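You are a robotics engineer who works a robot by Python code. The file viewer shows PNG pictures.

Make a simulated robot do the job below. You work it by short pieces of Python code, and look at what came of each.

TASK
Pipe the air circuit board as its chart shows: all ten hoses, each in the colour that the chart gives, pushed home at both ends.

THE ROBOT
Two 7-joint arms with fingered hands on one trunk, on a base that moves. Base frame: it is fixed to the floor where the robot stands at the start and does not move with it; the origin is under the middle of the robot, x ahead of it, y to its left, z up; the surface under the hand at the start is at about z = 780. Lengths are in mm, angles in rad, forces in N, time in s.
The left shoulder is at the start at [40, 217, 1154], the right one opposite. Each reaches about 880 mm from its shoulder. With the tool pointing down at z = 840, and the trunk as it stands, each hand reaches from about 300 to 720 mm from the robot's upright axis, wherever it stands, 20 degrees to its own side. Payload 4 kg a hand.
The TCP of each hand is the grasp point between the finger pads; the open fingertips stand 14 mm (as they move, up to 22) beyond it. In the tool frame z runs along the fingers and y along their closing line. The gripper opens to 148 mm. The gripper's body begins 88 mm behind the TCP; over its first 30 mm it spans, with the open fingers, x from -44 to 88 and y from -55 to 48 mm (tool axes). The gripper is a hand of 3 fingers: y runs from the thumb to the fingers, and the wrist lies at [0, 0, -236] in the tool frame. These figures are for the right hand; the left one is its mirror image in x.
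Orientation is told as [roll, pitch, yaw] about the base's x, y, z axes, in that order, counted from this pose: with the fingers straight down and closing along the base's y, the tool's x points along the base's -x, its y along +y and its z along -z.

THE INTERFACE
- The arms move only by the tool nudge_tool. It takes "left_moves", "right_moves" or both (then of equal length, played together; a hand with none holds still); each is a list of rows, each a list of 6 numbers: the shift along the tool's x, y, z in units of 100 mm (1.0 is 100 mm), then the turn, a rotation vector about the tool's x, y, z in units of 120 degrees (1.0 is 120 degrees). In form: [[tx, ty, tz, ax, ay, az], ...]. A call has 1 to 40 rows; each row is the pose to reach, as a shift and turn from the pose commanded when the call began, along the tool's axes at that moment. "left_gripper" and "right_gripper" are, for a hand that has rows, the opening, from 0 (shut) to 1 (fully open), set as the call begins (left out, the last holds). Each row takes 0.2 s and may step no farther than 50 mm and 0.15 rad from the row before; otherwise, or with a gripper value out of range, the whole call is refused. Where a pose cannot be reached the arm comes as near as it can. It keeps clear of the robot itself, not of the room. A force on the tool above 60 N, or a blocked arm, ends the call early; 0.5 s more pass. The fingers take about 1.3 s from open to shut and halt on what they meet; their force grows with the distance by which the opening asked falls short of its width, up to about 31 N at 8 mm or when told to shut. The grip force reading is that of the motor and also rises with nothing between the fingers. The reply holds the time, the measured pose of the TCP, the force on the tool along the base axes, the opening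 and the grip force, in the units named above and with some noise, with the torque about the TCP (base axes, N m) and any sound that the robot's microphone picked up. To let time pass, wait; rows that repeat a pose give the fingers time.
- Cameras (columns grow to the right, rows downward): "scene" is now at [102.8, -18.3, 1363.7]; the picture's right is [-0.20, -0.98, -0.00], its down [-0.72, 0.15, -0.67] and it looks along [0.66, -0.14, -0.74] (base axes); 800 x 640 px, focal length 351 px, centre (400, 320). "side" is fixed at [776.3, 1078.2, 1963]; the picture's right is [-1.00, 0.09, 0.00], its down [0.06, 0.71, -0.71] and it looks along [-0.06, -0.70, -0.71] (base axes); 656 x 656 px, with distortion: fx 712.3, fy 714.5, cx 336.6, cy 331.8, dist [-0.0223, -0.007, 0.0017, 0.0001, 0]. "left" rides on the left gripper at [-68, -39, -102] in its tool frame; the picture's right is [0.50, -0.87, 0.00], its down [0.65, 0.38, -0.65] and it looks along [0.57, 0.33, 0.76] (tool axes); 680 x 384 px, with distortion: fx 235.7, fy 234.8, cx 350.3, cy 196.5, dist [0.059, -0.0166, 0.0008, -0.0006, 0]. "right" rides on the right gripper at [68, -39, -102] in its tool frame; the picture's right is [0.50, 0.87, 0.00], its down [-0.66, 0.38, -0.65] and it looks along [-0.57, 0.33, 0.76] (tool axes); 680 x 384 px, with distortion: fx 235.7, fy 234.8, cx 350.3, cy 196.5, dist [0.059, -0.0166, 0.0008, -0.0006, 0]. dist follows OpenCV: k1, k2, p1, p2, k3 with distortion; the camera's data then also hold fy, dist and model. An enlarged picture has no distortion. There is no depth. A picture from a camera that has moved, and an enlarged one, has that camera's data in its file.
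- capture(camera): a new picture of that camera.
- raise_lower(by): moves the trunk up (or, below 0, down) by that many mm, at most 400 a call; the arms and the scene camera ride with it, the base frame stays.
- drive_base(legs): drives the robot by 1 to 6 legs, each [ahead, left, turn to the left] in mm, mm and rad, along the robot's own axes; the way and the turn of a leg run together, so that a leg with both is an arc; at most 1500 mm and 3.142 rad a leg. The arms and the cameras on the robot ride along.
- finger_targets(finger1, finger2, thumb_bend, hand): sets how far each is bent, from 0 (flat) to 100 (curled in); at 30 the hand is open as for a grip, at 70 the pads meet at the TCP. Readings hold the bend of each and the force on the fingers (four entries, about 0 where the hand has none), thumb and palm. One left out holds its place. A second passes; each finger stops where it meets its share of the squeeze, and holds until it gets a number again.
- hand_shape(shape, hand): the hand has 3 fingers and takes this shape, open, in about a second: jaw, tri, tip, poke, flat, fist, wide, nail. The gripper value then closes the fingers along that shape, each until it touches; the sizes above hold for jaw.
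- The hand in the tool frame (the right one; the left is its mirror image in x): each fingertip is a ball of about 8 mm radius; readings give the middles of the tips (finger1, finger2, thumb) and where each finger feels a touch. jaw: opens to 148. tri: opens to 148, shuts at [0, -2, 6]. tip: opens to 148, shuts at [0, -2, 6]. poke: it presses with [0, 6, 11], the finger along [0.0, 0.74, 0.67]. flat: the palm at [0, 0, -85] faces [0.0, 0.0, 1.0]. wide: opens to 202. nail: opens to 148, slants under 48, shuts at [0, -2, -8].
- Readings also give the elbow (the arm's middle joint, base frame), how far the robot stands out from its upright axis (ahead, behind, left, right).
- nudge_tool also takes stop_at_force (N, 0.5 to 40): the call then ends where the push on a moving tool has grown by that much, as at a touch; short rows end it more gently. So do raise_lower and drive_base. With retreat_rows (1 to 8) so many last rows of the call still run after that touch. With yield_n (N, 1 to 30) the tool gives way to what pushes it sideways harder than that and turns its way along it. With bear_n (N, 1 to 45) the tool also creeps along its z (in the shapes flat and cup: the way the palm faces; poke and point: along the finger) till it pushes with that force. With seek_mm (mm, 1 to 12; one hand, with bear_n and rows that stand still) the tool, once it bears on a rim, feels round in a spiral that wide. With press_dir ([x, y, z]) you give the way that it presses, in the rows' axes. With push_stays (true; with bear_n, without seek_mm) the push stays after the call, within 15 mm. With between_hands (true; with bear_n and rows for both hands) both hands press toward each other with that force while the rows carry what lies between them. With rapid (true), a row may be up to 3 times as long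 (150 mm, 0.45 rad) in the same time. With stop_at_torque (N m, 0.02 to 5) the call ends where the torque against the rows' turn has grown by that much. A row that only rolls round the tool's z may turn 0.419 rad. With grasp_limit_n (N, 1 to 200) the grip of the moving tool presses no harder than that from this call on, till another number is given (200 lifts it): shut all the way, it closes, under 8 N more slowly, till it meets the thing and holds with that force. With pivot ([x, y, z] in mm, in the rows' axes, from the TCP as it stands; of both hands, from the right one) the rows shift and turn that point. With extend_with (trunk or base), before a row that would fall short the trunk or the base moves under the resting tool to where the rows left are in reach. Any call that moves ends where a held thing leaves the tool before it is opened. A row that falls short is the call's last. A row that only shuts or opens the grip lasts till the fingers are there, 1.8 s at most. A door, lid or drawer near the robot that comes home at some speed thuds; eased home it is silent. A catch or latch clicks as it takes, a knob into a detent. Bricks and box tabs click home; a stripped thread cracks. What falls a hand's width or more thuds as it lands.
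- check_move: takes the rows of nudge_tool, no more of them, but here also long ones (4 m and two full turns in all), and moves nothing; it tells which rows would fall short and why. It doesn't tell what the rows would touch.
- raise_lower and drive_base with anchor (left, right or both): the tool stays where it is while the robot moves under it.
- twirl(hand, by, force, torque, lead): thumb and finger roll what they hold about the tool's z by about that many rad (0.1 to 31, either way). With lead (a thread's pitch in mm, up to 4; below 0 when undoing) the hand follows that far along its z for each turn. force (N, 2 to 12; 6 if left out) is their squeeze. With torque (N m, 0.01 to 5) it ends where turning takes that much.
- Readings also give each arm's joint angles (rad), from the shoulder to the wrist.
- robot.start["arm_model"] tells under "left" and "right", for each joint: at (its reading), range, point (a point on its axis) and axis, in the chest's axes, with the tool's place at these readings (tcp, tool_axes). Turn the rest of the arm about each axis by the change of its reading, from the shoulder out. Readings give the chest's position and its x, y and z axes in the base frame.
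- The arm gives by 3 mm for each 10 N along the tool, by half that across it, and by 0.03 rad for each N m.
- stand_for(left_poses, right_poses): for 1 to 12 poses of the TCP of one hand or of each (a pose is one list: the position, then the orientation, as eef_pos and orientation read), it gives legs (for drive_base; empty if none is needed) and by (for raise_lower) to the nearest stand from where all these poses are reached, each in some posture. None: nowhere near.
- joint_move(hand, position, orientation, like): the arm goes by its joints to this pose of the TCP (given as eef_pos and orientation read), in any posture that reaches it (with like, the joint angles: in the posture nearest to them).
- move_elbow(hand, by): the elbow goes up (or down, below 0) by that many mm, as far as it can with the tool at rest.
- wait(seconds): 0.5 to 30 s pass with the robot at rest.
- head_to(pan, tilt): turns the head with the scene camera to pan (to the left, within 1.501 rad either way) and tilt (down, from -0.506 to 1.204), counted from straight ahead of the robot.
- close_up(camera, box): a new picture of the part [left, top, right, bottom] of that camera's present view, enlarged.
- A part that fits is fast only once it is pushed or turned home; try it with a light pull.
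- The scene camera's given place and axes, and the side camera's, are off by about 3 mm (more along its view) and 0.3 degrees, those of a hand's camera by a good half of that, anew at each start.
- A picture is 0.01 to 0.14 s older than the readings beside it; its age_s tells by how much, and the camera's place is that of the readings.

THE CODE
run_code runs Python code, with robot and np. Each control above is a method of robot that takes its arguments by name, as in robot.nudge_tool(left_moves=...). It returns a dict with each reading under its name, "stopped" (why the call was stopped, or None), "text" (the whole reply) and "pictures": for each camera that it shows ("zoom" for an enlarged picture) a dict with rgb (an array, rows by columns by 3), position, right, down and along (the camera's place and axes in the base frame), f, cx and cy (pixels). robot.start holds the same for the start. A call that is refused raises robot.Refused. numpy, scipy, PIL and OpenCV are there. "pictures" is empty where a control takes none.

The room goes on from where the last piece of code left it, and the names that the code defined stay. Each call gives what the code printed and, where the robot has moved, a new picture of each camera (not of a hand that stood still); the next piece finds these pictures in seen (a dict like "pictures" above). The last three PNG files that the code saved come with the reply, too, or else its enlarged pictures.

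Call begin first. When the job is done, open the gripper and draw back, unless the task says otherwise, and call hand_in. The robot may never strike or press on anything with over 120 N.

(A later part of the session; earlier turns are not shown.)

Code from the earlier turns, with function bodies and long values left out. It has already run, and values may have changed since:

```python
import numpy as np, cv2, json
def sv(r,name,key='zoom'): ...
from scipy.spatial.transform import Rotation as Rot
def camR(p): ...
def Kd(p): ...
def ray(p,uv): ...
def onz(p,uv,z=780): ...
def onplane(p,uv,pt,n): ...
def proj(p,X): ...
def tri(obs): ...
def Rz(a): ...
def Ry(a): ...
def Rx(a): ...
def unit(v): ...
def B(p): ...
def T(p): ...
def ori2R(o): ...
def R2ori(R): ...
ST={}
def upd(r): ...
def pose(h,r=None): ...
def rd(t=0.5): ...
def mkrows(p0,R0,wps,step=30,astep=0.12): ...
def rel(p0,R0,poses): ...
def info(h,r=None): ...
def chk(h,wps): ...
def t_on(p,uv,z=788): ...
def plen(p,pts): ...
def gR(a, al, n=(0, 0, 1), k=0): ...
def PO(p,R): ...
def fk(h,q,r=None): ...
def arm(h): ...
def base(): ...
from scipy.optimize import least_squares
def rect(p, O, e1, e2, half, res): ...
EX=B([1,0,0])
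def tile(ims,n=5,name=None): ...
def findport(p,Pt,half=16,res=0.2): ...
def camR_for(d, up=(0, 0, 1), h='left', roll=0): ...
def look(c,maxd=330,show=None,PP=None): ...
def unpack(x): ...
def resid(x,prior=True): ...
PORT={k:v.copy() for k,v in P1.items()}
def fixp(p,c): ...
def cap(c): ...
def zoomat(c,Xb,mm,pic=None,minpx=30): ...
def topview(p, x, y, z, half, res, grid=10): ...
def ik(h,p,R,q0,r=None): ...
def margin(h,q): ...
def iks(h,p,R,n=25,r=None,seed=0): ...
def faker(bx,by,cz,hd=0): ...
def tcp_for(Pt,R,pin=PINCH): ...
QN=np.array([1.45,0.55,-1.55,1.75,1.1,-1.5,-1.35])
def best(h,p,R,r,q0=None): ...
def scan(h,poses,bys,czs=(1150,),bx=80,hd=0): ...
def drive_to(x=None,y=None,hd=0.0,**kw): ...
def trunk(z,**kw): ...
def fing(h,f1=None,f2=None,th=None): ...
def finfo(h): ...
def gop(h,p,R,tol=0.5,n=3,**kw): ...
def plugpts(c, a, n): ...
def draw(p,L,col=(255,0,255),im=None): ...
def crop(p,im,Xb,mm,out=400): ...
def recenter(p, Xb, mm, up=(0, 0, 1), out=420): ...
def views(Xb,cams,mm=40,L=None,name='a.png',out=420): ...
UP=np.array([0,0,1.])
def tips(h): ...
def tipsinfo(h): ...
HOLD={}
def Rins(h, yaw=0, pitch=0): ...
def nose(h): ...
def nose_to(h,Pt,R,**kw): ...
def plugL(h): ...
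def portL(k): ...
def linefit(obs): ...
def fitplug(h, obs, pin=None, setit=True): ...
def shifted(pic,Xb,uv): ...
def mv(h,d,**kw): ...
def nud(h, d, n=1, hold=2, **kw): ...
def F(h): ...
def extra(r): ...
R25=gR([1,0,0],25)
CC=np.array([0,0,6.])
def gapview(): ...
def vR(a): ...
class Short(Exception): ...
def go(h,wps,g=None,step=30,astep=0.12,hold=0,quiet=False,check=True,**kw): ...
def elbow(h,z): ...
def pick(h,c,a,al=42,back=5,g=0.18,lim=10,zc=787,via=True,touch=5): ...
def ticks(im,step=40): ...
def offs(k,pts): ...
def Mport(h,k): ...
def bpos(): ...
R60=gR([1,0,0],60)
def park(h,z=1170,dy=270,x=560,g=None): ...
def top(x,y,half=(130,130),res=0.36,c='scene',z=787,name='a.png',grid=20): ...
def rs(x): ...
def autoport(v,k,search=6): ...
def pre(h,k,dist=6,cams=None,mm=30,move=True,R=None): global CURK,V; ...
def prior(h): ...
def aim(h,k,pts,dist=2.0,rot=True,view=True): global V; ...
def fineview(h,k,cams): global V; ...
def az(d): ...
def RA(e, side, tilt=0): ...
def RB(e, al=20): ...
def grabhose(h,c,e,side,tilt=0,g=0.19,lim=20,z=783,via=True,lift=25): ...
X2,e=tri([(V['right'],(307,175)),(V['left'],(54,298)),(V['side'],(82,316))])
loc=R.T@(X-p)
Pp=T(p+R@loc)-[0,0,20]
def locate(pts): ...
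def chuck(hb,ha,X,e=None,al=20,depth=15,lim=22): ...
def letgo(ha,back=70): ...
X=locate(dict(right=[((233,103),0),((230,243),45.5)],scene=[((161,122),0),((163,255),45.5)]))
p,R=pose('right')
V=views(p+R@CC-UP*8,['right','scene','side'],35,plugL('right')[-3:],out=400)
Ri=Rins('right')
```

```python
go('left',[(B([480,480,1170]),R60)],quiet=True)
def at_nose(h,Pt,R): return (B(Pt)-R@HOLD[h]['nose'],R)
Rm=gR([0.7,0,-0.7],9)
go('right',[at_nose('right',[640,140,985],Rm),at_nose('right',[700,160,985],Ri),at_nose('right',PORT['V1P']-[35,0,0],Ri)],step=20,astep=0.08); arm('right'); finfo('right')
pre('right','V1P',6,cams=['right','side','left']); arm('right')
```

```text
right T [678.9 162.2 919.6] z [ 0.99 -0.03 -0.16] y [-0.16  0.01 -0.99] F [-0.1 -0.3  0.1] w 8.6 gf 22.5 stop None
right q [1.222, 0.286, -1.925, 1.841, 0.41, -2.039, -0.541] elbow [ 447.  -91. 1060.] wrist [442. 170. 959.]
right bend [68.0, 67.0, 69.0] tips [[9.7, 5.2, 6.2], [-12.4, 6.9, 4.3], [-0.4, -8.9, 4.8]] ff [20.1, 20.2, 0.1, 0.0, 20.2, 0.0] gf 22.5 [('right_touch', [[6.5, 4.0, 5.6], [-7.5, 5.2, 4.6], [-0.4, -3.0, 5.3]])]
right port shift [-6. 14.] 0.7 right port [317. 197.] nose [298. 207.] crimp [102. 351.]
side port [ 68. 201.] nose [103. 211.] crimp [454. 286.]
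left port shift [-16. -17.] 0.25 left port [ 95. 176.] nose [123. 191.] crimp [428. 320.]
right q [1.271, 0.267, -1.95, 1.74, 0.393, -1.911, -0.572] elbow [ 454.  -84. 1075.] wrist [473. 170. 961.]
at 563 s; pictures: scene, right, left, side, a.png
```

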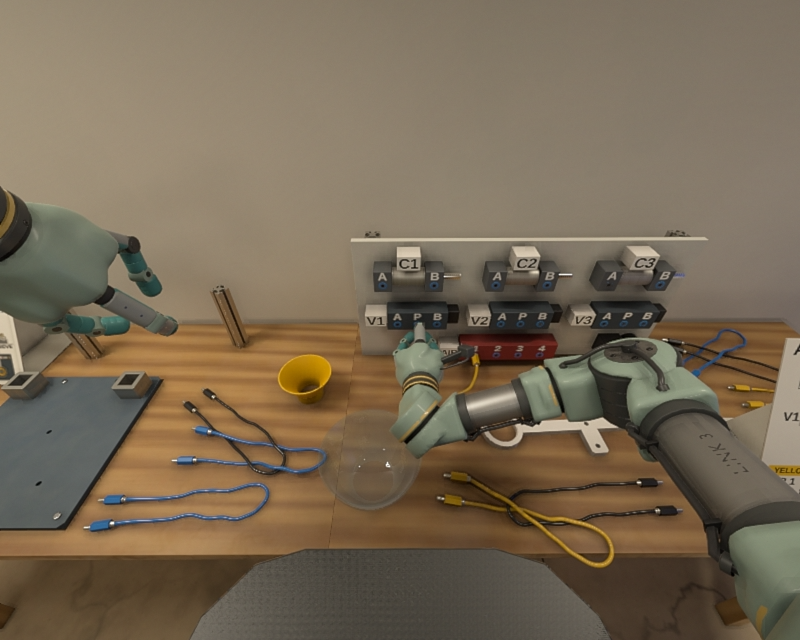

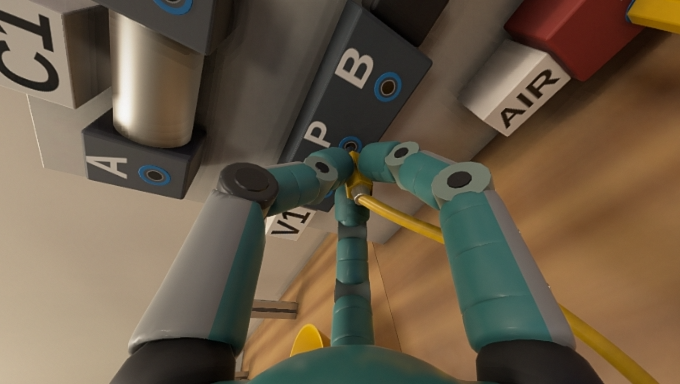

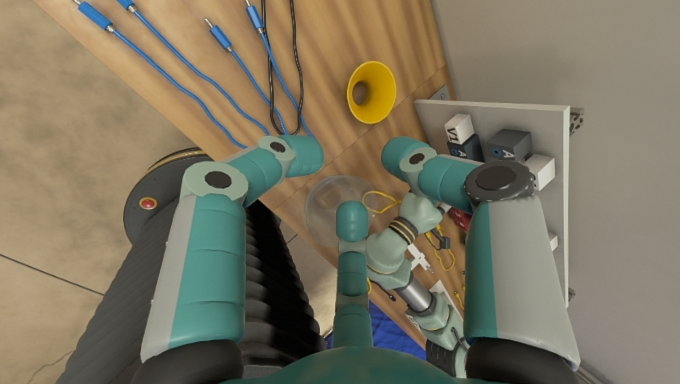

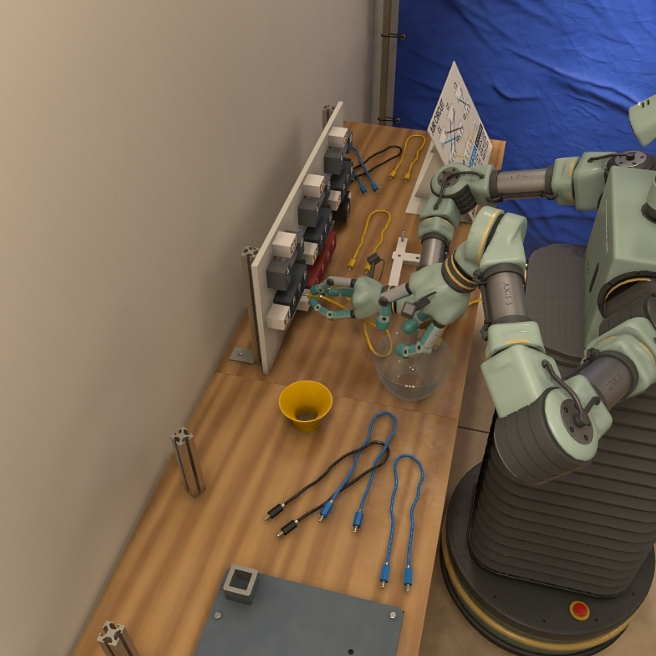

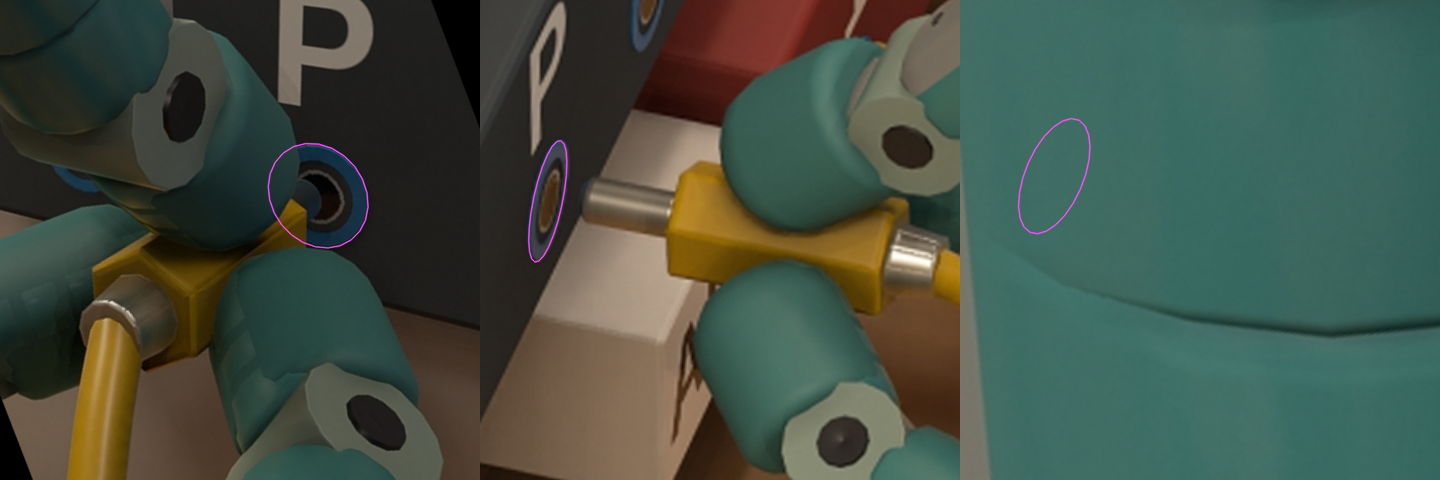

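```python
def heard(r): return [l for l in r['text'].split('\n') if l.startswith('heard')]
def aim(h,k,pts,dist=2.0,rot=True,view=False):
    obs=[(V[c],uv,s) for c,ps in pts.items() for uv,s in ps]
    fitplug(h,obs)
    R=Rins(h) if rot else pose(h)[1]; print('tool z',T(R[:,2]))
    go(h,[(B(PORT[k]-[dist,0,0])-R@HOLD[h]['nose'],R)],step=4,astep=0.04,hold=2,quiet=True)
    if view: fineview(h,k,list(pts))
def feed(h,k,d=8):
    p0=T(pose(h)[0]); r=nud(h,[d,0,0],n=4,hold=3); f=F(h); print('feed',(T(pose(h)[0])-p0).round(1),'F',f.round(1),r['stopped'],heard(r))
    return f[0]>-5.0
def home(h,k,forces=(10,16,20,24)):
    p0=T(pose(h)[0])
    for bn in forces:
        R=pose(h)[1]; r=upd(robot.nudge_tool(**{h+'_moves':[[0]*6]*10},bear_n=bn,yield_n=1,press_dir=[float(x) for x in R.T@EX]))
        print(bn,(T(pose(h)[0])-p0).round(1),F(h).round(1),Mport(h,k),r['stopped'],heard(r))
        if any('snap' in l for l in heard(r)): return True
        if r['stopped']: return False
    return False
def portview(k,cams=('side',),name='a.png',mm=30,out=360): return views(B(PORT[k]-[14,0,0]),list(cams),mm,None,name=name,out=out)
aim('right','V1P',dict(right=[((299,199),0.4),((110,330),46)],side=[((104,199),0.4),((190,213),12),((463,268),46)]))
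ok=feed('right','V1P')
if ok: print('snap',home('right','V1P'))
_=portview('V1P',('right','side'))
```

```text
nose [-1.76 -3.2  33.22] ax [-0.04 -0.14  0.99] world [743.42 163.74 918.53] [ 1.    0.01 -0.02] res 0.65
tool z [ 0.99 -0.04 -0.14]
feed [ 6.3 -0.8  0.8] F [-3.1 -0.1  0.3] None []
10 [ 4.6 -0.7  0.9] [-6.2 -0.7  0.5] [-0.01  0.02  0.  ] None []
16 [10.3 -0.7  0.3] [-11.8  -1.1   1. ] [-0.02  0.03  0.01] None ['heard: snap']
snap True
at 570 s; pictures: scene, right, side, a.png
```

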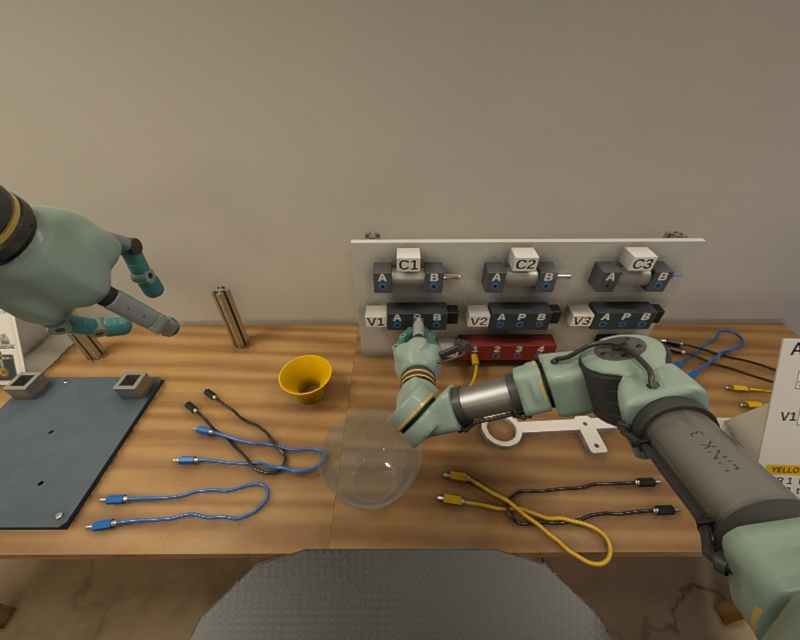

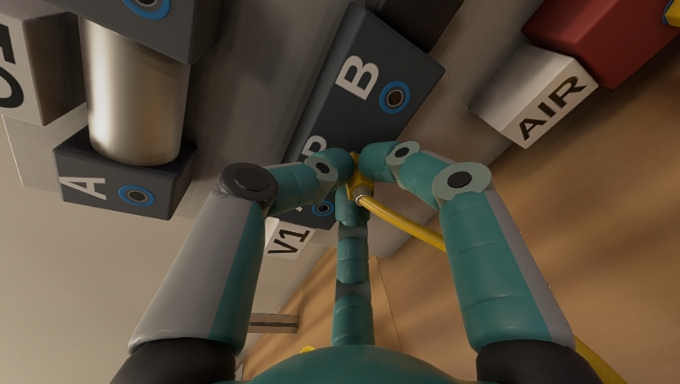

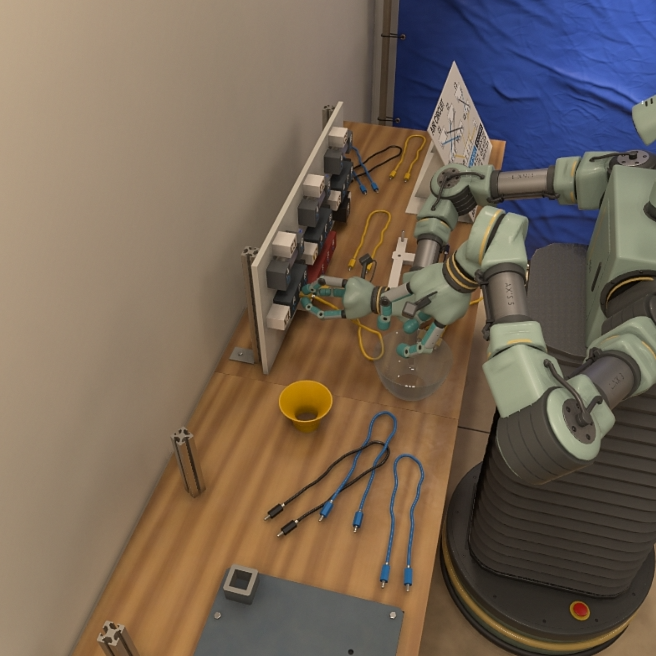

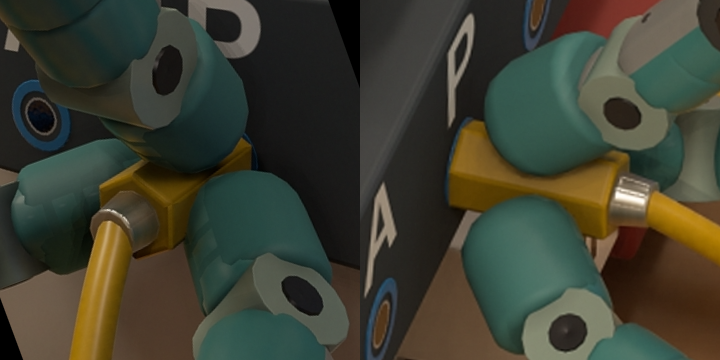

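```python
def sd_poly(P,poly):
    poly=np.array(poly,float); d=np.full(len(P),1e9); ins=np.ones(len(P),bool)
    for a,b in zip(poly,np.roll(poly,-1,0)):
        e=b-a; t=np.clip((P-a)@e/(e@e),0,1); d=np.minimum(d,np.linalg.norm(P-a-t[:,None]*e,axis=1)); ins&=(e[0]*(P[:,1]-a[1])-e[1]*(P[:,0]-a[0]))<0
    return np.where(ins,-d,d)
def comb(a,b): return np.where((a>0)&(b>0),np.hypot(a,b),np.maximum(a,b))
def obst(P):
    x,y,z=P.T; cyl=lambda cx,cy,r,zt: comb(np.hypot(x-cx,y-cy)-r,z-zt)
    return dict(chart=comb(sd_poly(P[:,[0,2]],[(410,778),(574,1046),(590,1046),(614,778)]),np.maximum(y+385,-808-y)),
        board=comb(comb(747-x,z-1096),np.maximum(y-295,-388-y)),wall=850-x,bowl=cyl(475,250,84,872),funnel=cyl(666,405,52,852),pin=cyl(586,-232,5,828),
        tool=comb(comb(np.abs(x-575)-48,np.abs(y+108)-148),z-793),posts=np.minimum(cyl(790,620,20,960),cyl(790,930,20,960)),table=comb(z-780,358-x))
def links(h,q,r=None,p=None,R=None):
    pp,RR,pts=fk(h,q,r); p=pp if p is None else p; R=RR if R is None else R; off=p-pp; S=[]
    for t in np.linspace(0.3,1,5): S.append((pts[1]+(pts[3]-pts[1])*t,62,'upper'))
    for t in np.linspace(0.15,1,7): S.append((pts[3]+(pts[5]-pts[3])*t+off*t,50,'fore'))
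    s=1 if h=='right' else -1
    for v,rr,n in [((0,0,-200),48,'wrist'),((0,0,-160),38,'cuff'),((0,0,-125),40,'body'),((0,-34,-100),21,'body'),((27,20,-100),21,'body'),((-27,20,-100),21,'body'),((71*s,-41,-108),20,'cam')]:
        S.append((p+R@np.array(v,float),rr,n))
    return S
def clearance(h,q,r=None,p=None,R=None):
    S=links(h,q,r,p,R); P=np.array([T(s[0]) for s in S]); rr=np.array([s[1] for s in S]); out={}
    for k,d in obst(P).items():
        d=d-rr; i=d.argmin(); out[k]=(round(float(d[i])),S[i][2])
    return out
def clr(h):
    p,R=pose(h); c=clearance(h,ST['r'][h+'_joint angles'],None,p,R); print(h,'clear',{k:v for k,v in c.items() if v[0]<70})
def pathclear(h,ps,nmax=10):
    q=np.array(ST['r'][h+'_joint angles']); worst={}
    for i in sorted(set(np.linspace(0,len(ps)-1,min(nmax,len(ps))).round().astype(int))):
        q,e=ik(h,ps[i][0],ps[i][1],q)
        for k,v in clearance(h,q).items():
            if k not in worst or v[0]<worst[k][0]: worst[k]=v+(int(i),)
    return worst
_go=go
def go(h,wps,g=None,step=30,astep=0.12,minclear=8,**kw):
    p0,R0=pose(h); ps=mkrows(p0,R0,wps,40,0.2)
    if len(ps)>1 or np.linalg.norm(ps[-1][0]-p0)>20:
        w=pathclear(h,ps); bad={k:v for k,v in w.items() if v[0]<minclear+(17 if v[1] in('upper','fore') else 0)}
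        if bad: raise Short('too near: %s of %d'%(bad,len(ps)))
    return _go(h,wps,g=g,step=step,astep=astep,**kw)
def finish(h,k,up=45,back=25):
    for i in range(8):
        f=F(h)[0]
        if f>3.5: break
        nud(h,[-min(max((5.0-f)/1.9,1.5),7),0,0],n=1,hold=3)
    print('pull',F(h).round(1)); held=F(h)[0]>3.5
    nud(h,[F(h)[0]/1.9,0,0],hold=0); r=nud(h,[0,0,0],hold=4,**{h+'_gripper':0.17})
    nud(h,[-back,0,3],n=3,hold=0); r=nud(h,[-25,0,up],n=4,hold=1); print('held',held,'F after',F(h).round(1))
    DONE[k]=held
DONE={'A1':True}
clr('right'); finish('right','V1P'); clr('right')
park('right'); park('left')
z=robot.close_up(camera='scene',box=[340,290,700,580]); sv(z,'a.png')
```

```text
right clear {'bowl': (29, 'wrist')}
pull [7.2 2.2 0.1]
held True F after [ 0.8 -0.5 -0.4]
right clear {}
at 582 s; pictures: scene, right, left, side, a.png
```

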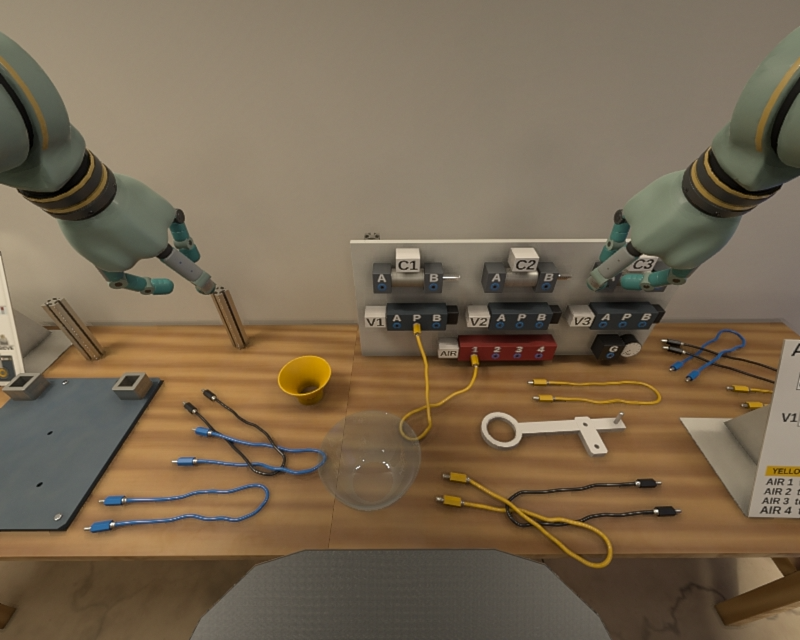

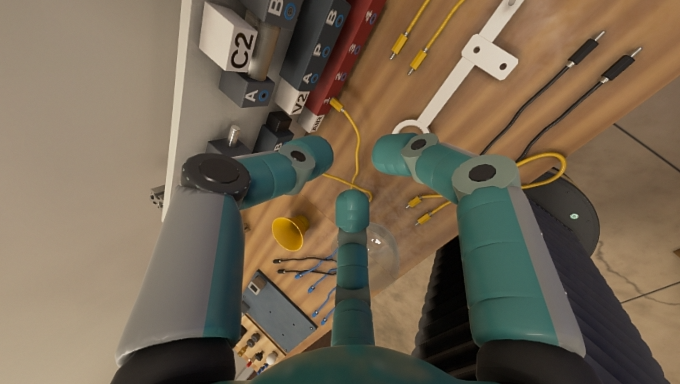

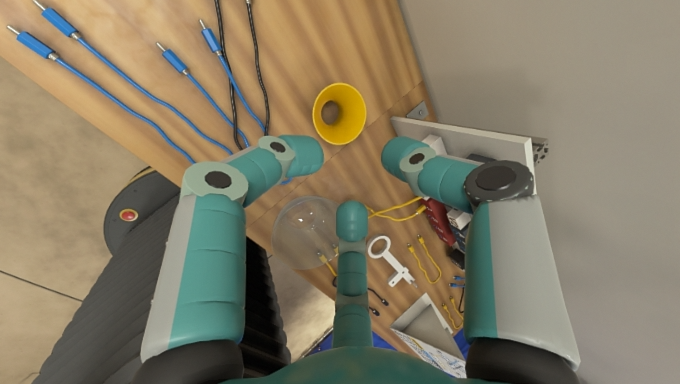

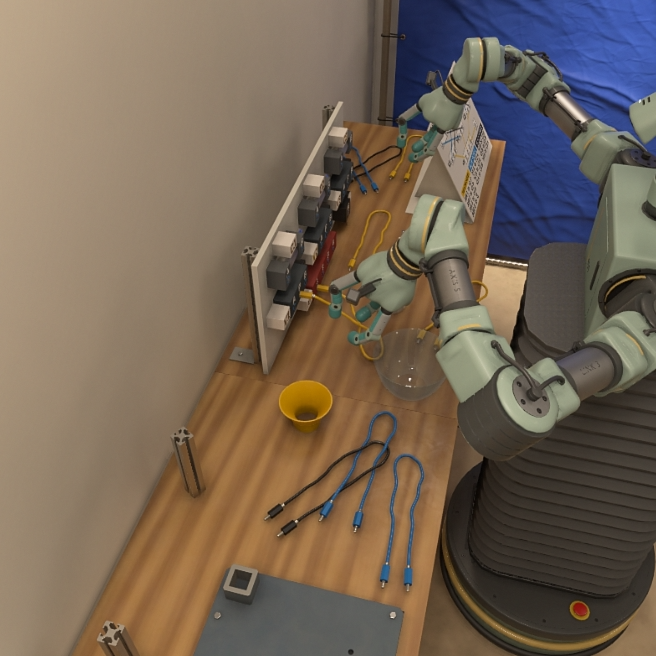

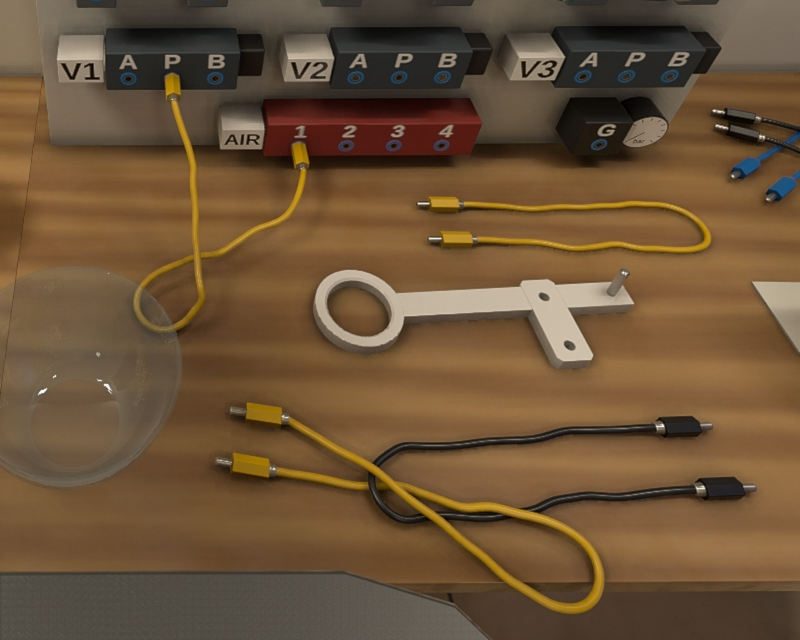

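```python
def scan(h,poses,bys,czs=(1180,),bx=75,hd=0,q0=None):
    for by in bys:
        for cz in czs:
            out=[]
            for p,R in poses:
                fr=faker(bx,by,cz,hd); q,e,el=best(h,p,R,fr,q0)
                if e>0.02:
                    q1=np.array(QN); q1[6]=1.5; q,e,el=best(h,p,R,fr,q1)
                c=clearance(h,q,fr); k=min(c,key=lambda k:c[k][0])
                out.append('%s m%.2f q7 %.1f elz %d %s %s'%('ok' if e<0.02 else 'BAD',margin(h,q),q[6],el[2],k,c[k]))
            print(h,by,cz,' | '.join(out))
def P_(Pt,R,pin=CC): return (tcp_for(Pt,R,pin),R)
scan('right',[P_([652,-215,785],RA(90,1)),P_([560,-260,1020],RA(60,1,30))],[-100,-200,-300])
scan('left',[P_([600,-200,1010],RB(55,35)),P_(PORT['A4']-[20,0,0],R25),P_(PORT['G']-[20,0,0],R25)],[-100,-200,-300])
_=top(660,-230,(170,110),0.45)
```

```text
right -100 1180 ok m0.69 q7 1.3 elz 1126 chart (30, 'fore') | ok m0.35 q7 1.8 elz 1308 chart (59, 'body')
right -200 1180 ok m0.48 q7 1.4 elz 1112 chart (18, 'fore') | ok m0.44 q7 2.1 elz 1326 chart (59, 'body')
right -300 1180 ok m0.13 q7 1.3 elz 1112 chart (33, 'fore') | ok m0.50 q7 2.3 elz 1337 chart (59, 'body')
left -100 1180 ok m0.01 q7 -0.9 elz 1218 board (66, 'body') | ok m0.50 q7 -0.8 elz 1041 tool (35, 'body') | ok m0.02 q7 -1.0 elz 1027 pin (23, 'body')
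left -200 1180 ok m0.01 q7 -0.9 elz 1223 board (66, 'body') | ok m0.68 q7 -0.8 elz 1044 tool (35, 'body') | ok m0.33 q7 -0.8 elz 1036 pin (23, 'body')
left -300 1180 ok m0.01 q7 -0.9 elz 1210 board (66, 'body') | ok m0.76 q7 -1.0 elz 1044 tool (35, 'body') | ok m0.60 q7 -0.8 elz 1044 pin (23, 'body')
at 582 s; pictures: a.png
```

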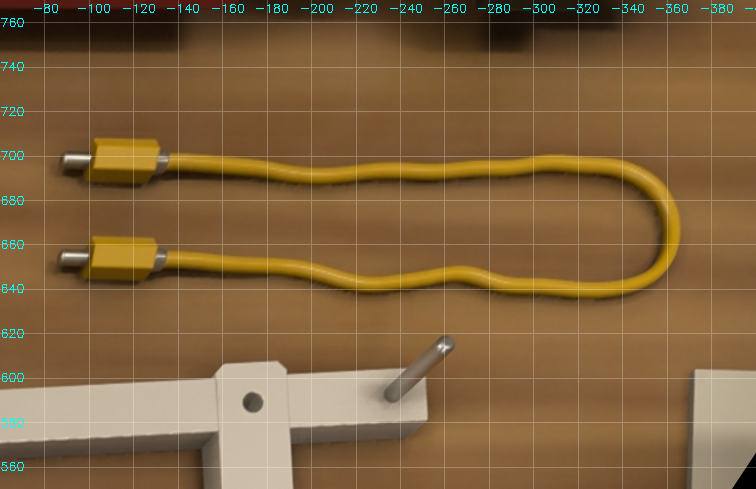

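```python
def obst(P):
    x,y,z=P.T; cyl=lambda cx,cy,r,zt: comb(np.hypot(x-cx,y-cy)-r,z-zt)
    return dict(chart=comb(sd_poly(P[:,[0,2]],[(405,778),(568,1048),(588,1048),(610,778)]),np.maximum(y+372,-808-y)),
        board=comb(comb(747-x,z-1096),np.maximum(y-295,-388-y)),wall=850-x,bowl=cyl(475,250,84,872),funnel=cyl(666,405,52,852),pin=cyl(588,-234,5,828),
        tool=comb(comb(np.abs(x-575)-48,np.abs(y+108)-148),z-793),posts=np.minimum(cyl(790,620,20,960),cyl(790,930,20,960)),table=comb(z-780,358-x))
drive_to(75,-120); clr('right')
go('right',[(B([580,-230,1130]),RA(0,1)@Rz(1.0)),(B([630,-200,1000]),RA(85,1))],g=0.19,quiet=True) if False else None
Ra=RA(85,1)
go('right',[(B([570,-260,1150]),gR(az(-60),85)),(B([600,-220,1080]),gR(az(-120),88)),(B([635,-205,980]),Ra)],g=0.19); arm('right'); clr('right')
if ST['r']['right_elbow'][2]<1290: elbow('right',1300)
grabhose('right',(646,-208),85,1); arm('right'); clr('right')
p,R=pose('right'); V=views(p,['right','scene'],50,out=360)
```

```text
base [  75.3 -115.4] -0.001 chest z 1194.9
right clear {}
Traceback (most recent call last):
  File "code79", line 10, in <module>
    go('right',[(B([570,-260,1150]),gR(az(-60),85)),(B([600,-220,1080]),gR(az(-120),88)),(B([635,-205,980]),Ra)],g=0.19); arm('right'); clr('right')
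    ~~^^^^^^^^^^^^^^^^^^^^^^^^^^^^^^^^^^^^^^^^^^^^^^^^^^^^^^^^^^^^^^^^^^^^^^^^^^^^^^^^^^^^^^^^^^^^^^^^^^^^^^^^^^^^^^^^^^
  File "code77", line 41, in go
    return _go(h,wps,g=g,step=step,astep=astep,**kw)
  File "code46", line 7, in go
    if 'every row is in reach' not in t: raise Short(t.split('\n')[0])
                                         ^^^^^^^^^^^^^^^^^^^^^^^^^^^^^
Short: right hand would fall short: row 29 (row 29: joint 6, 7 at its end (1 is at the shoulder); short by 4.0 mm and 1.047 rad; another posture of the arm reaches the last pose; with extend_with the robot looks for a place from which the rows are in reach)
at 585 s; pictures: scene, right, left, side
```

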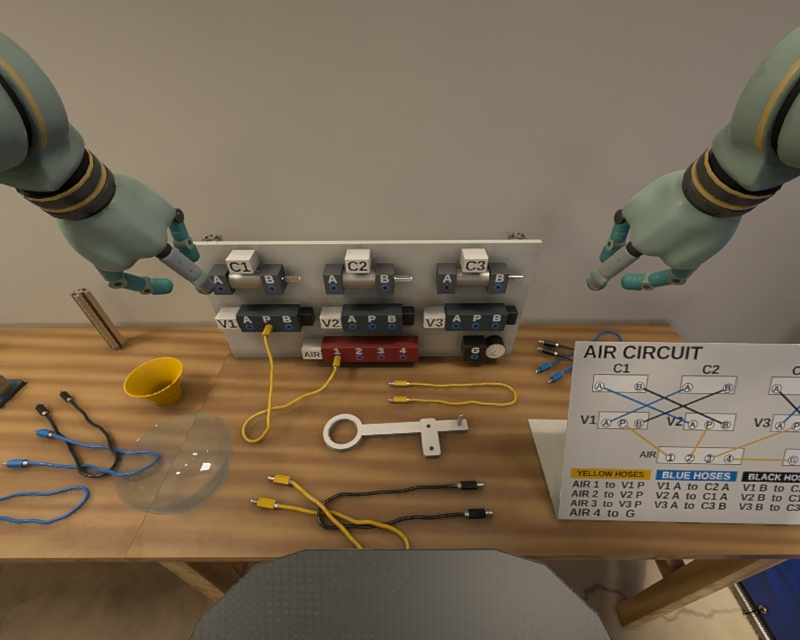

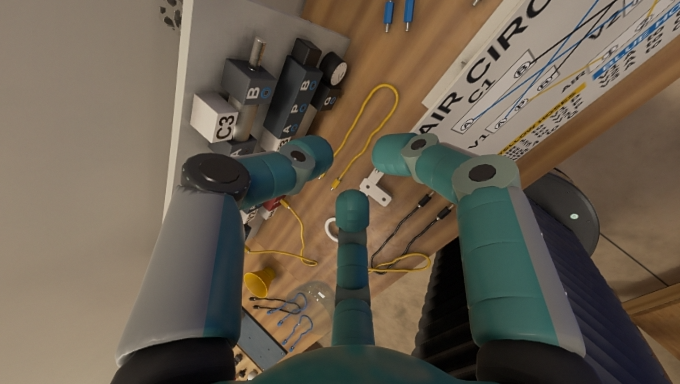

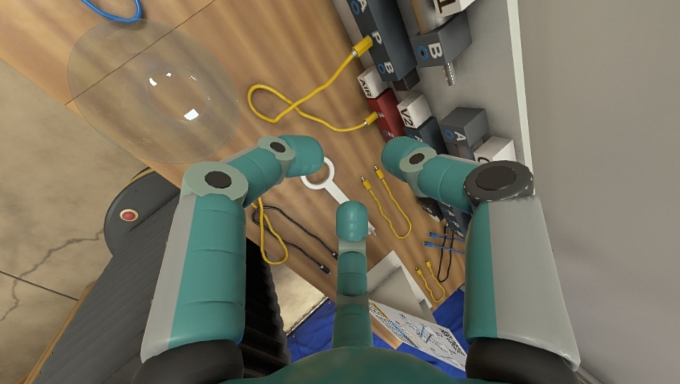

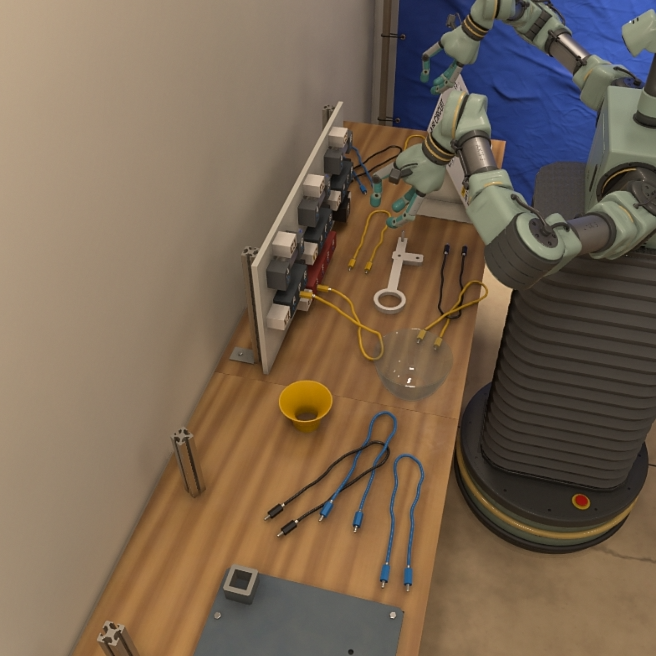

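```python
def rel(p0,R0,poses):
    out=[];prev=np.zeros(3)
    for q,Q in poses:
        v=Rot.from_matrix(R0.T@Q).as_rotvec(); n=np.linalg.norm(v)
        if n>1.5:
            v2=v*(1-2*np.pi/n)
            if np.linalg.norm(v2-prev)<np.linalg.norm(v-prev): v=v2
        prev=v; out.append([float(x) for x in list(R0.T@(q-p0)/100)+list(v/(2*np.pi/3))])
    return out
go('right',[(B([570,-260,1150]),gR(az(-60),85)),(B([600,-220,1080]),gR(az(-120),88))],g=0.19,quiet=True)
go('right',[(B([635,-205,980]),Ra)]); arm('right'); clr('right')
if ST['r']['right_elbow'][2]<1280: elbow('right',1290)
grabhose('right',(646,-208),85,1); arm('right'); clr('right')
p,R=pose('right'); V=views(p,['right','scene'],50,out=360)
```

```text
right T [ 634.5 -205.   982.6] z [ 0.01 -0.   -1.  ] y [ 1.   -0.09  0.01] F [0.  0.9 0.3] w 28.3 gf 0.1 stop None
right q [1.925, 0.29, -2.107, 1.433, 2.396, -1.442, 1.478] elbow [ 459. -406. 1305.] wrist [ 630. -202. 1220.]
right clear {}
down: tips z [791.3, 791.3, 791.7] F [ 0.6 -0.2  2.9]
tips [[8.2, 4.7, 1.9], [-3.2, 4.6, 6.0], [-0.2, -0.2, 4.4]] w 0.2 None
right q [1.604, 0.25, -2.122, 1.285, 2.11, -1.244, 1.408] elbow [ 479. -392. 1192.] wrist [ 641. -205. 1061.]
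right clear {'chart': (56, 'fore'), 'board': (54, 'fore')}
at 602 s; pictures: scene, right, side, a.png
```

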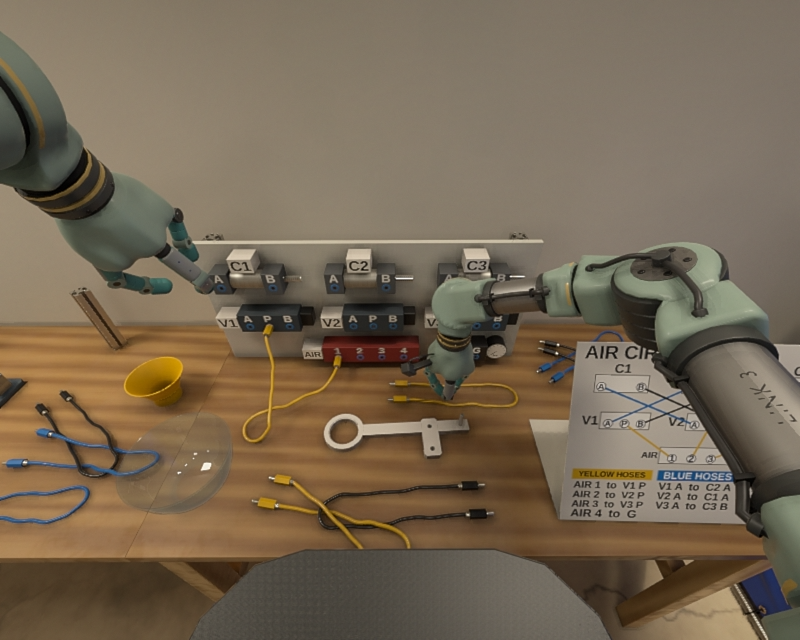

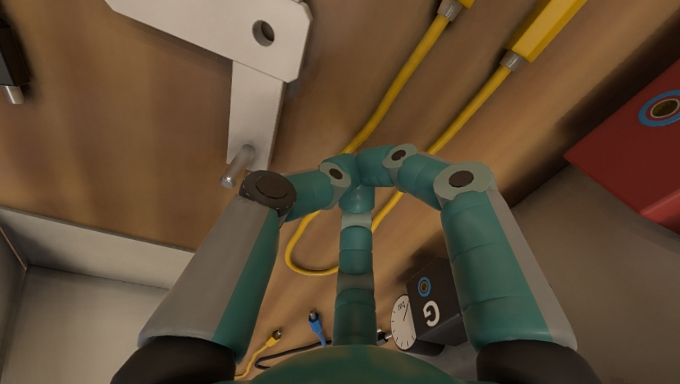

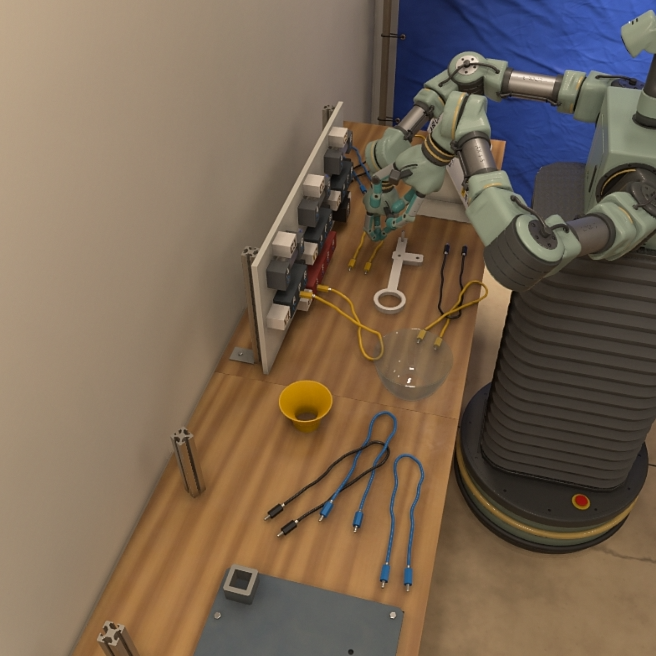

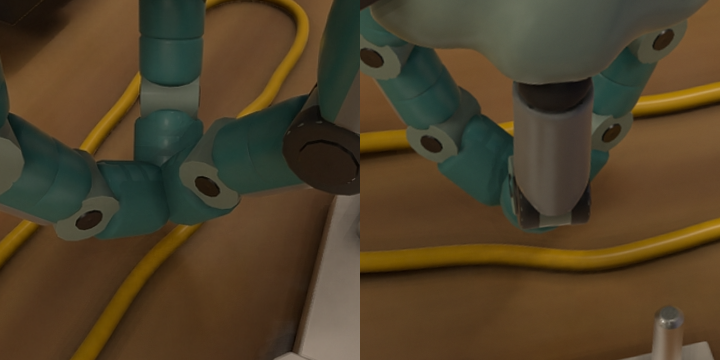

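```python
def grabhose(h,c,e,side,tilt=0,g=0.19,lim=20,z=783,via=True,lift=25,bear=7):
    R=RA(e,side,tilt); P=np.array([c[0],c[1],0.])
    if via: go(h,[(tcp_for(P+[0,0,z+130],R,CC),R),(tcp_for(P+[0,0,z+32],R,CC),R)],g=g,quiet=True)
    gop(h,tcp_for(P+[0,0,z+22],R,CC),R,g=g,tol=1.0,n=2)
    r=go(h,[(tcp_for(P+[0,0,z-6],R,CC),R)],step=1.5,stop_at_force=5,quiet=True)
    pd=[float(x) for x in pose(h)[1].T@(-UP)]
    r=nud(h,[0,0,0],hold=4,bear_n=bear,press_dir=pd)
    t=np.array(tips(h)); print('down: tips',t.round(1).tolist(),'F',F(h).round(1),r[h+'_finger forces'])
    r=nud(h,[0,0,0],hold=8,**{h+'_gripper':0.0},grasp_limit_n=lim,bear_n=bear,press_dir=pd); print('shut z',np.array(tips(h))[:,2].round(1),F(h).round(1))
    r=nud(h,[0,0,lift],n=5,hold=1); print('tips',r[h+'_fingertips'],'w',r[h+'_gripper_width'],r['stopped'])
nud('right',[0,0,0],hold=3,right_gripper=0.19)
grabhose('right',(646,-208),85,1,via=False)
p,R=pose('right'); V=views(p,['right','scene'],50,out=360)
```

```text
down: tips [[658.5, -188.8, 788.7], [655.8, -226.2, 788.4], [625.5, -204.9, 788.4]] F [-0.1 -0.4  4.9] [1.9, 0.9, 0.0, 0.1, 1.7, 0.0]
shut z [790.  789.8 789.8] [1.1 1.3 8. ]
tips [[3.6, 5.0, 5.1], [-4.1, 3.9, 6.9], [0.8, -4.1, 4.9]] w 0.1 None
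at 615 s; pictures: scene, right, side, a.png
```

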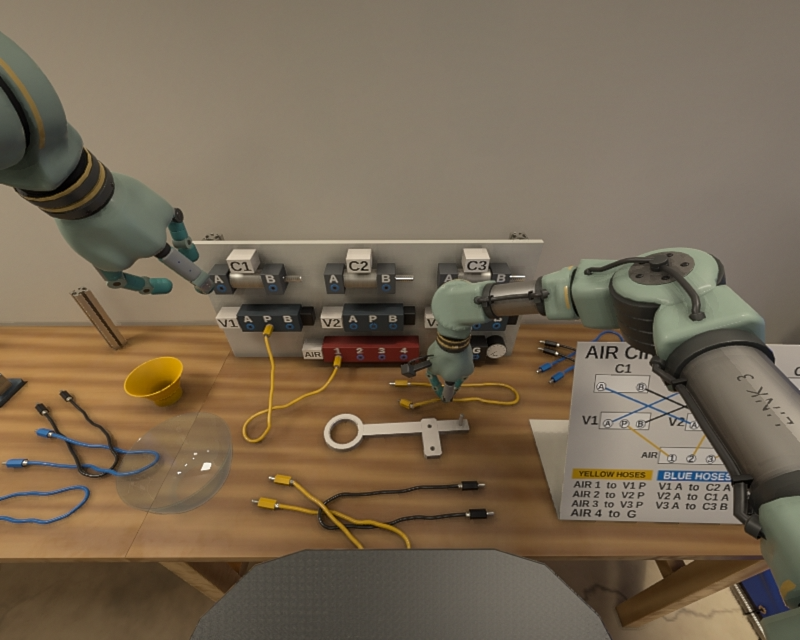

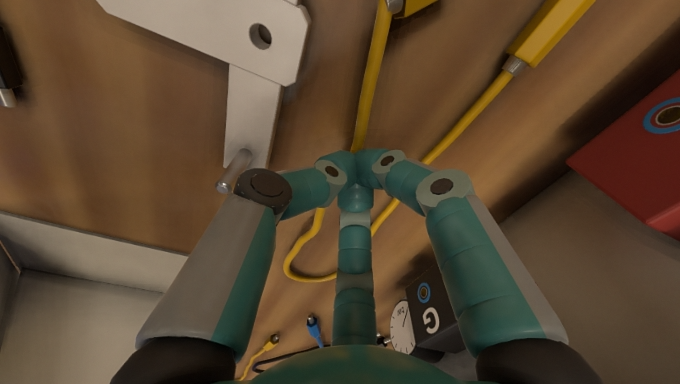

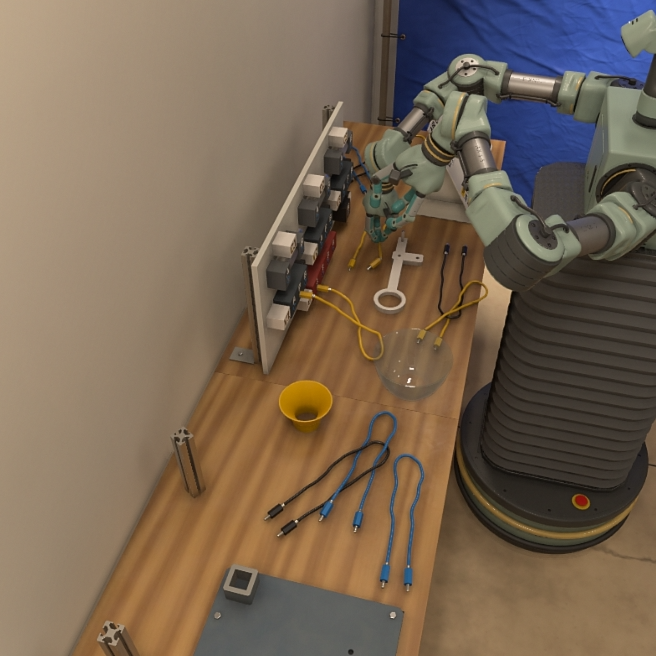

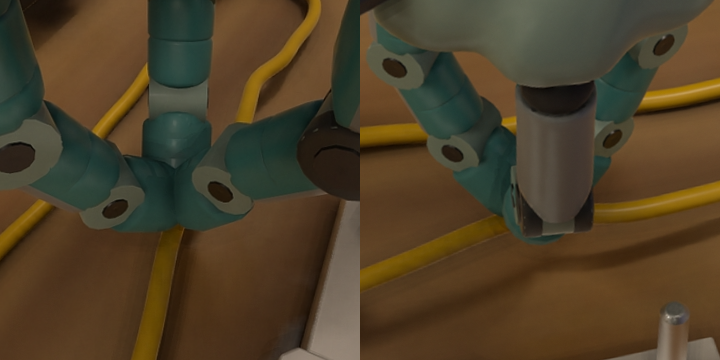

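```python
def hang(ha,hb,A,e,side,dist=70,tilt=30,al=20,mid=None,eb=None,cams=None):
    global V
    w=[] if mid is None else mid
    go(ha,w+[(B(A),RA(e,side,tilt))],step=15,astep=0.08,quiet=True); clr(ha)
    eb=e+25*side if eb is None else eb
    Pp=np.array(A)+az(eb)*dist+[0,0,-15]
    go(hb,[(tcp_for(Pp+az(eb)*95+[0,0,50],RB(eb,al),CC),RB(eb,al))],g=0.4,quiet=True); arm(hb); rd(1)
    V=views(B(Pp),cams or [hb,'scene','side'],65,out=400)
go('right',[(B([645,-215,900]),RA(80,1)),(B([630,-230,1000]),RA(65,1,15))],step=15,astep=0.08,quiet=True)
drive_to(75,-230,anchor='right'); arm('right'); clr('right')
hang('right','left',[625,-235,1010],60,1,al=35)
```

```text
base [  77.8 -231.8] 0.007 chest z 1194.3
right q [1.925, 0.262, -2.019, 1.517, 2.276, -1.171, 1.869] elbow [ 461. -509. 1308.] wrist [ 603. -280. 1233.]
right clear {}
right clear {'chart': (52, 'body')}
left q [1.752, 0.728, -1.723, 1.377, 2.681, -1.496, -0.675] elbow [ 407.  212. 1242.] wrist [ 648.   71. 1245.]
at 629 s; pictures: scene, right, left, side, a.png
```

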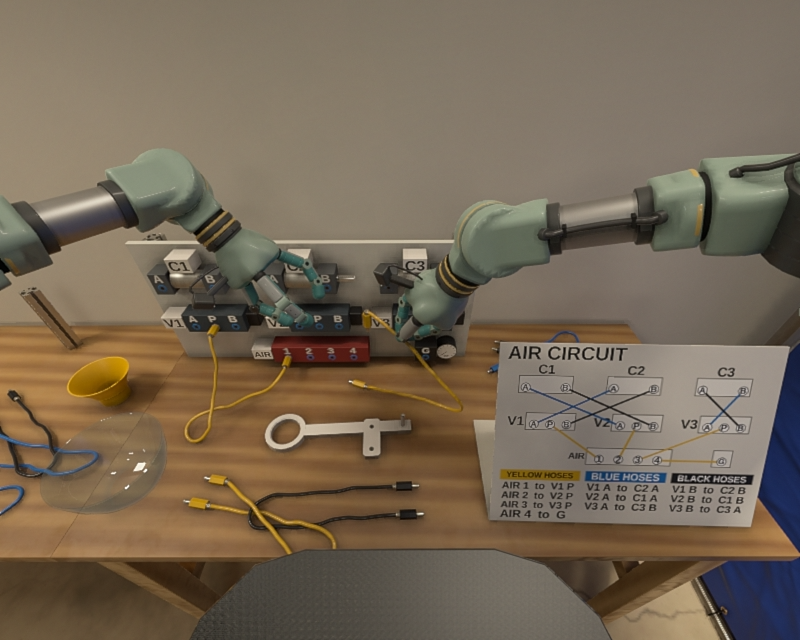

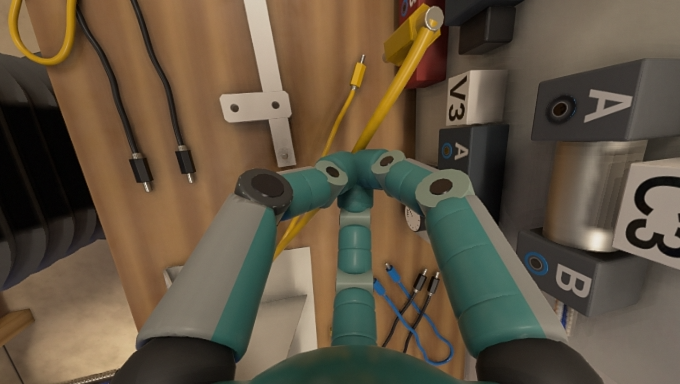

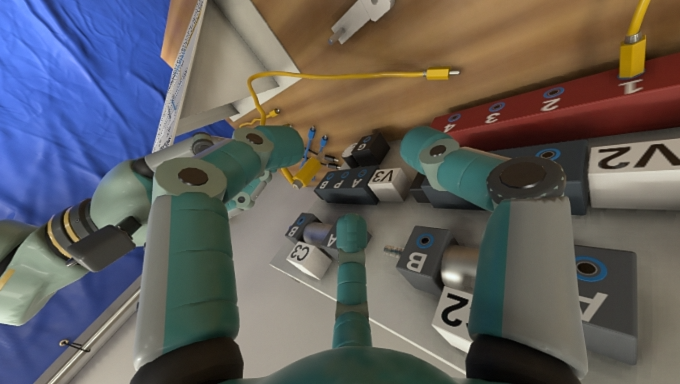

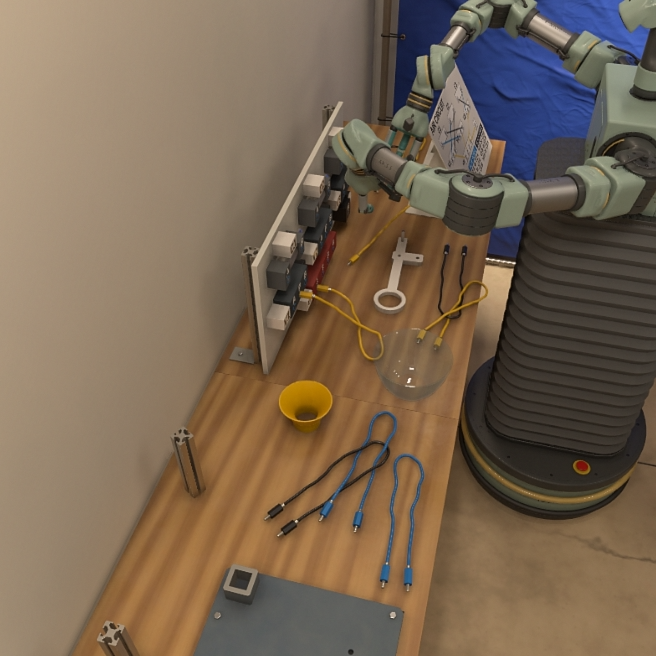

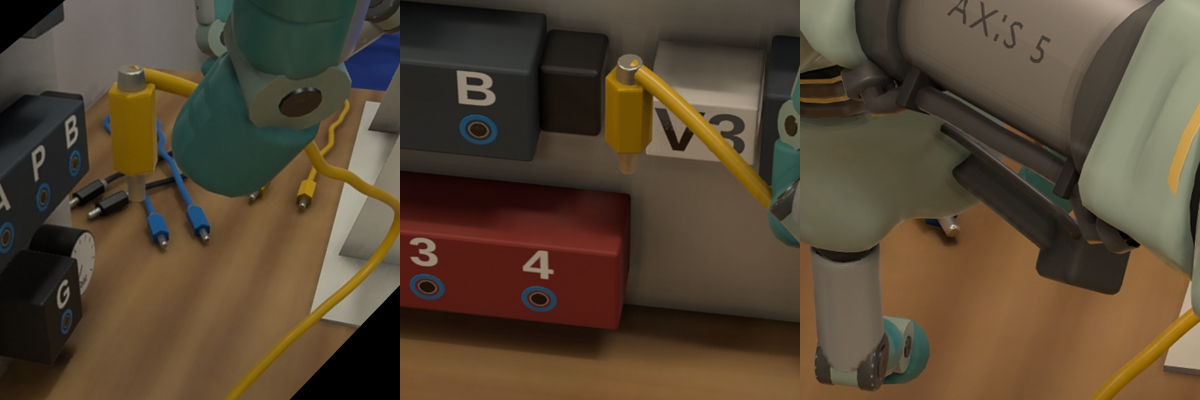

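```python
X=locate(dict(left=[((131,70),0),((137,197),45.5)],scene=[((229,61),0),((228,170),45.5)]))
chuck('left','right',X,e=78,al=35,depth=13,lim=18)
letgo('right'); finfo('left'); rd(2)
p,R=pose('left'); V=views(p+R@CC-UP*8,['left','scene','right'],35,None,out=400)
```

```text
ferrule top [ 654.9  -171.28 1034.49] res 0.9
hose azimuth 78 dist 72.0 dz 24.0
left bend [69.0, 66.0, 68.0] tips [[-8.8, 4.6, 5.7], [13.5, 7.8, 5.4], [0.3, -10.6, 5.1]] ff [16.8, 16.7, 0.0, 0.0, 13.8, 0.0] gf 18.1 [('left_touch', [[-5.1, 2.8, 4.9], [8.7, 5.7, 5.9], [-0.3, -5.2, 6.1]])]
left bend [69.0, 66.0, 68.0] tips [[-9.2, 3.6, 4.9], [13.5, 7.8, 5.4], [0.3, -10.6, 5.1]] ff [16.5, 16.4, 0.0, 0.1, 14.6, 0.0] gf 17.8 [('left_touch', [[-5.0, 3.6, 5.3], [8.8, 4.5, 5.0], [-0.4, -5.4, 6.0]])]
at 643 s; pictures: scene, right, left, side, a.png
```

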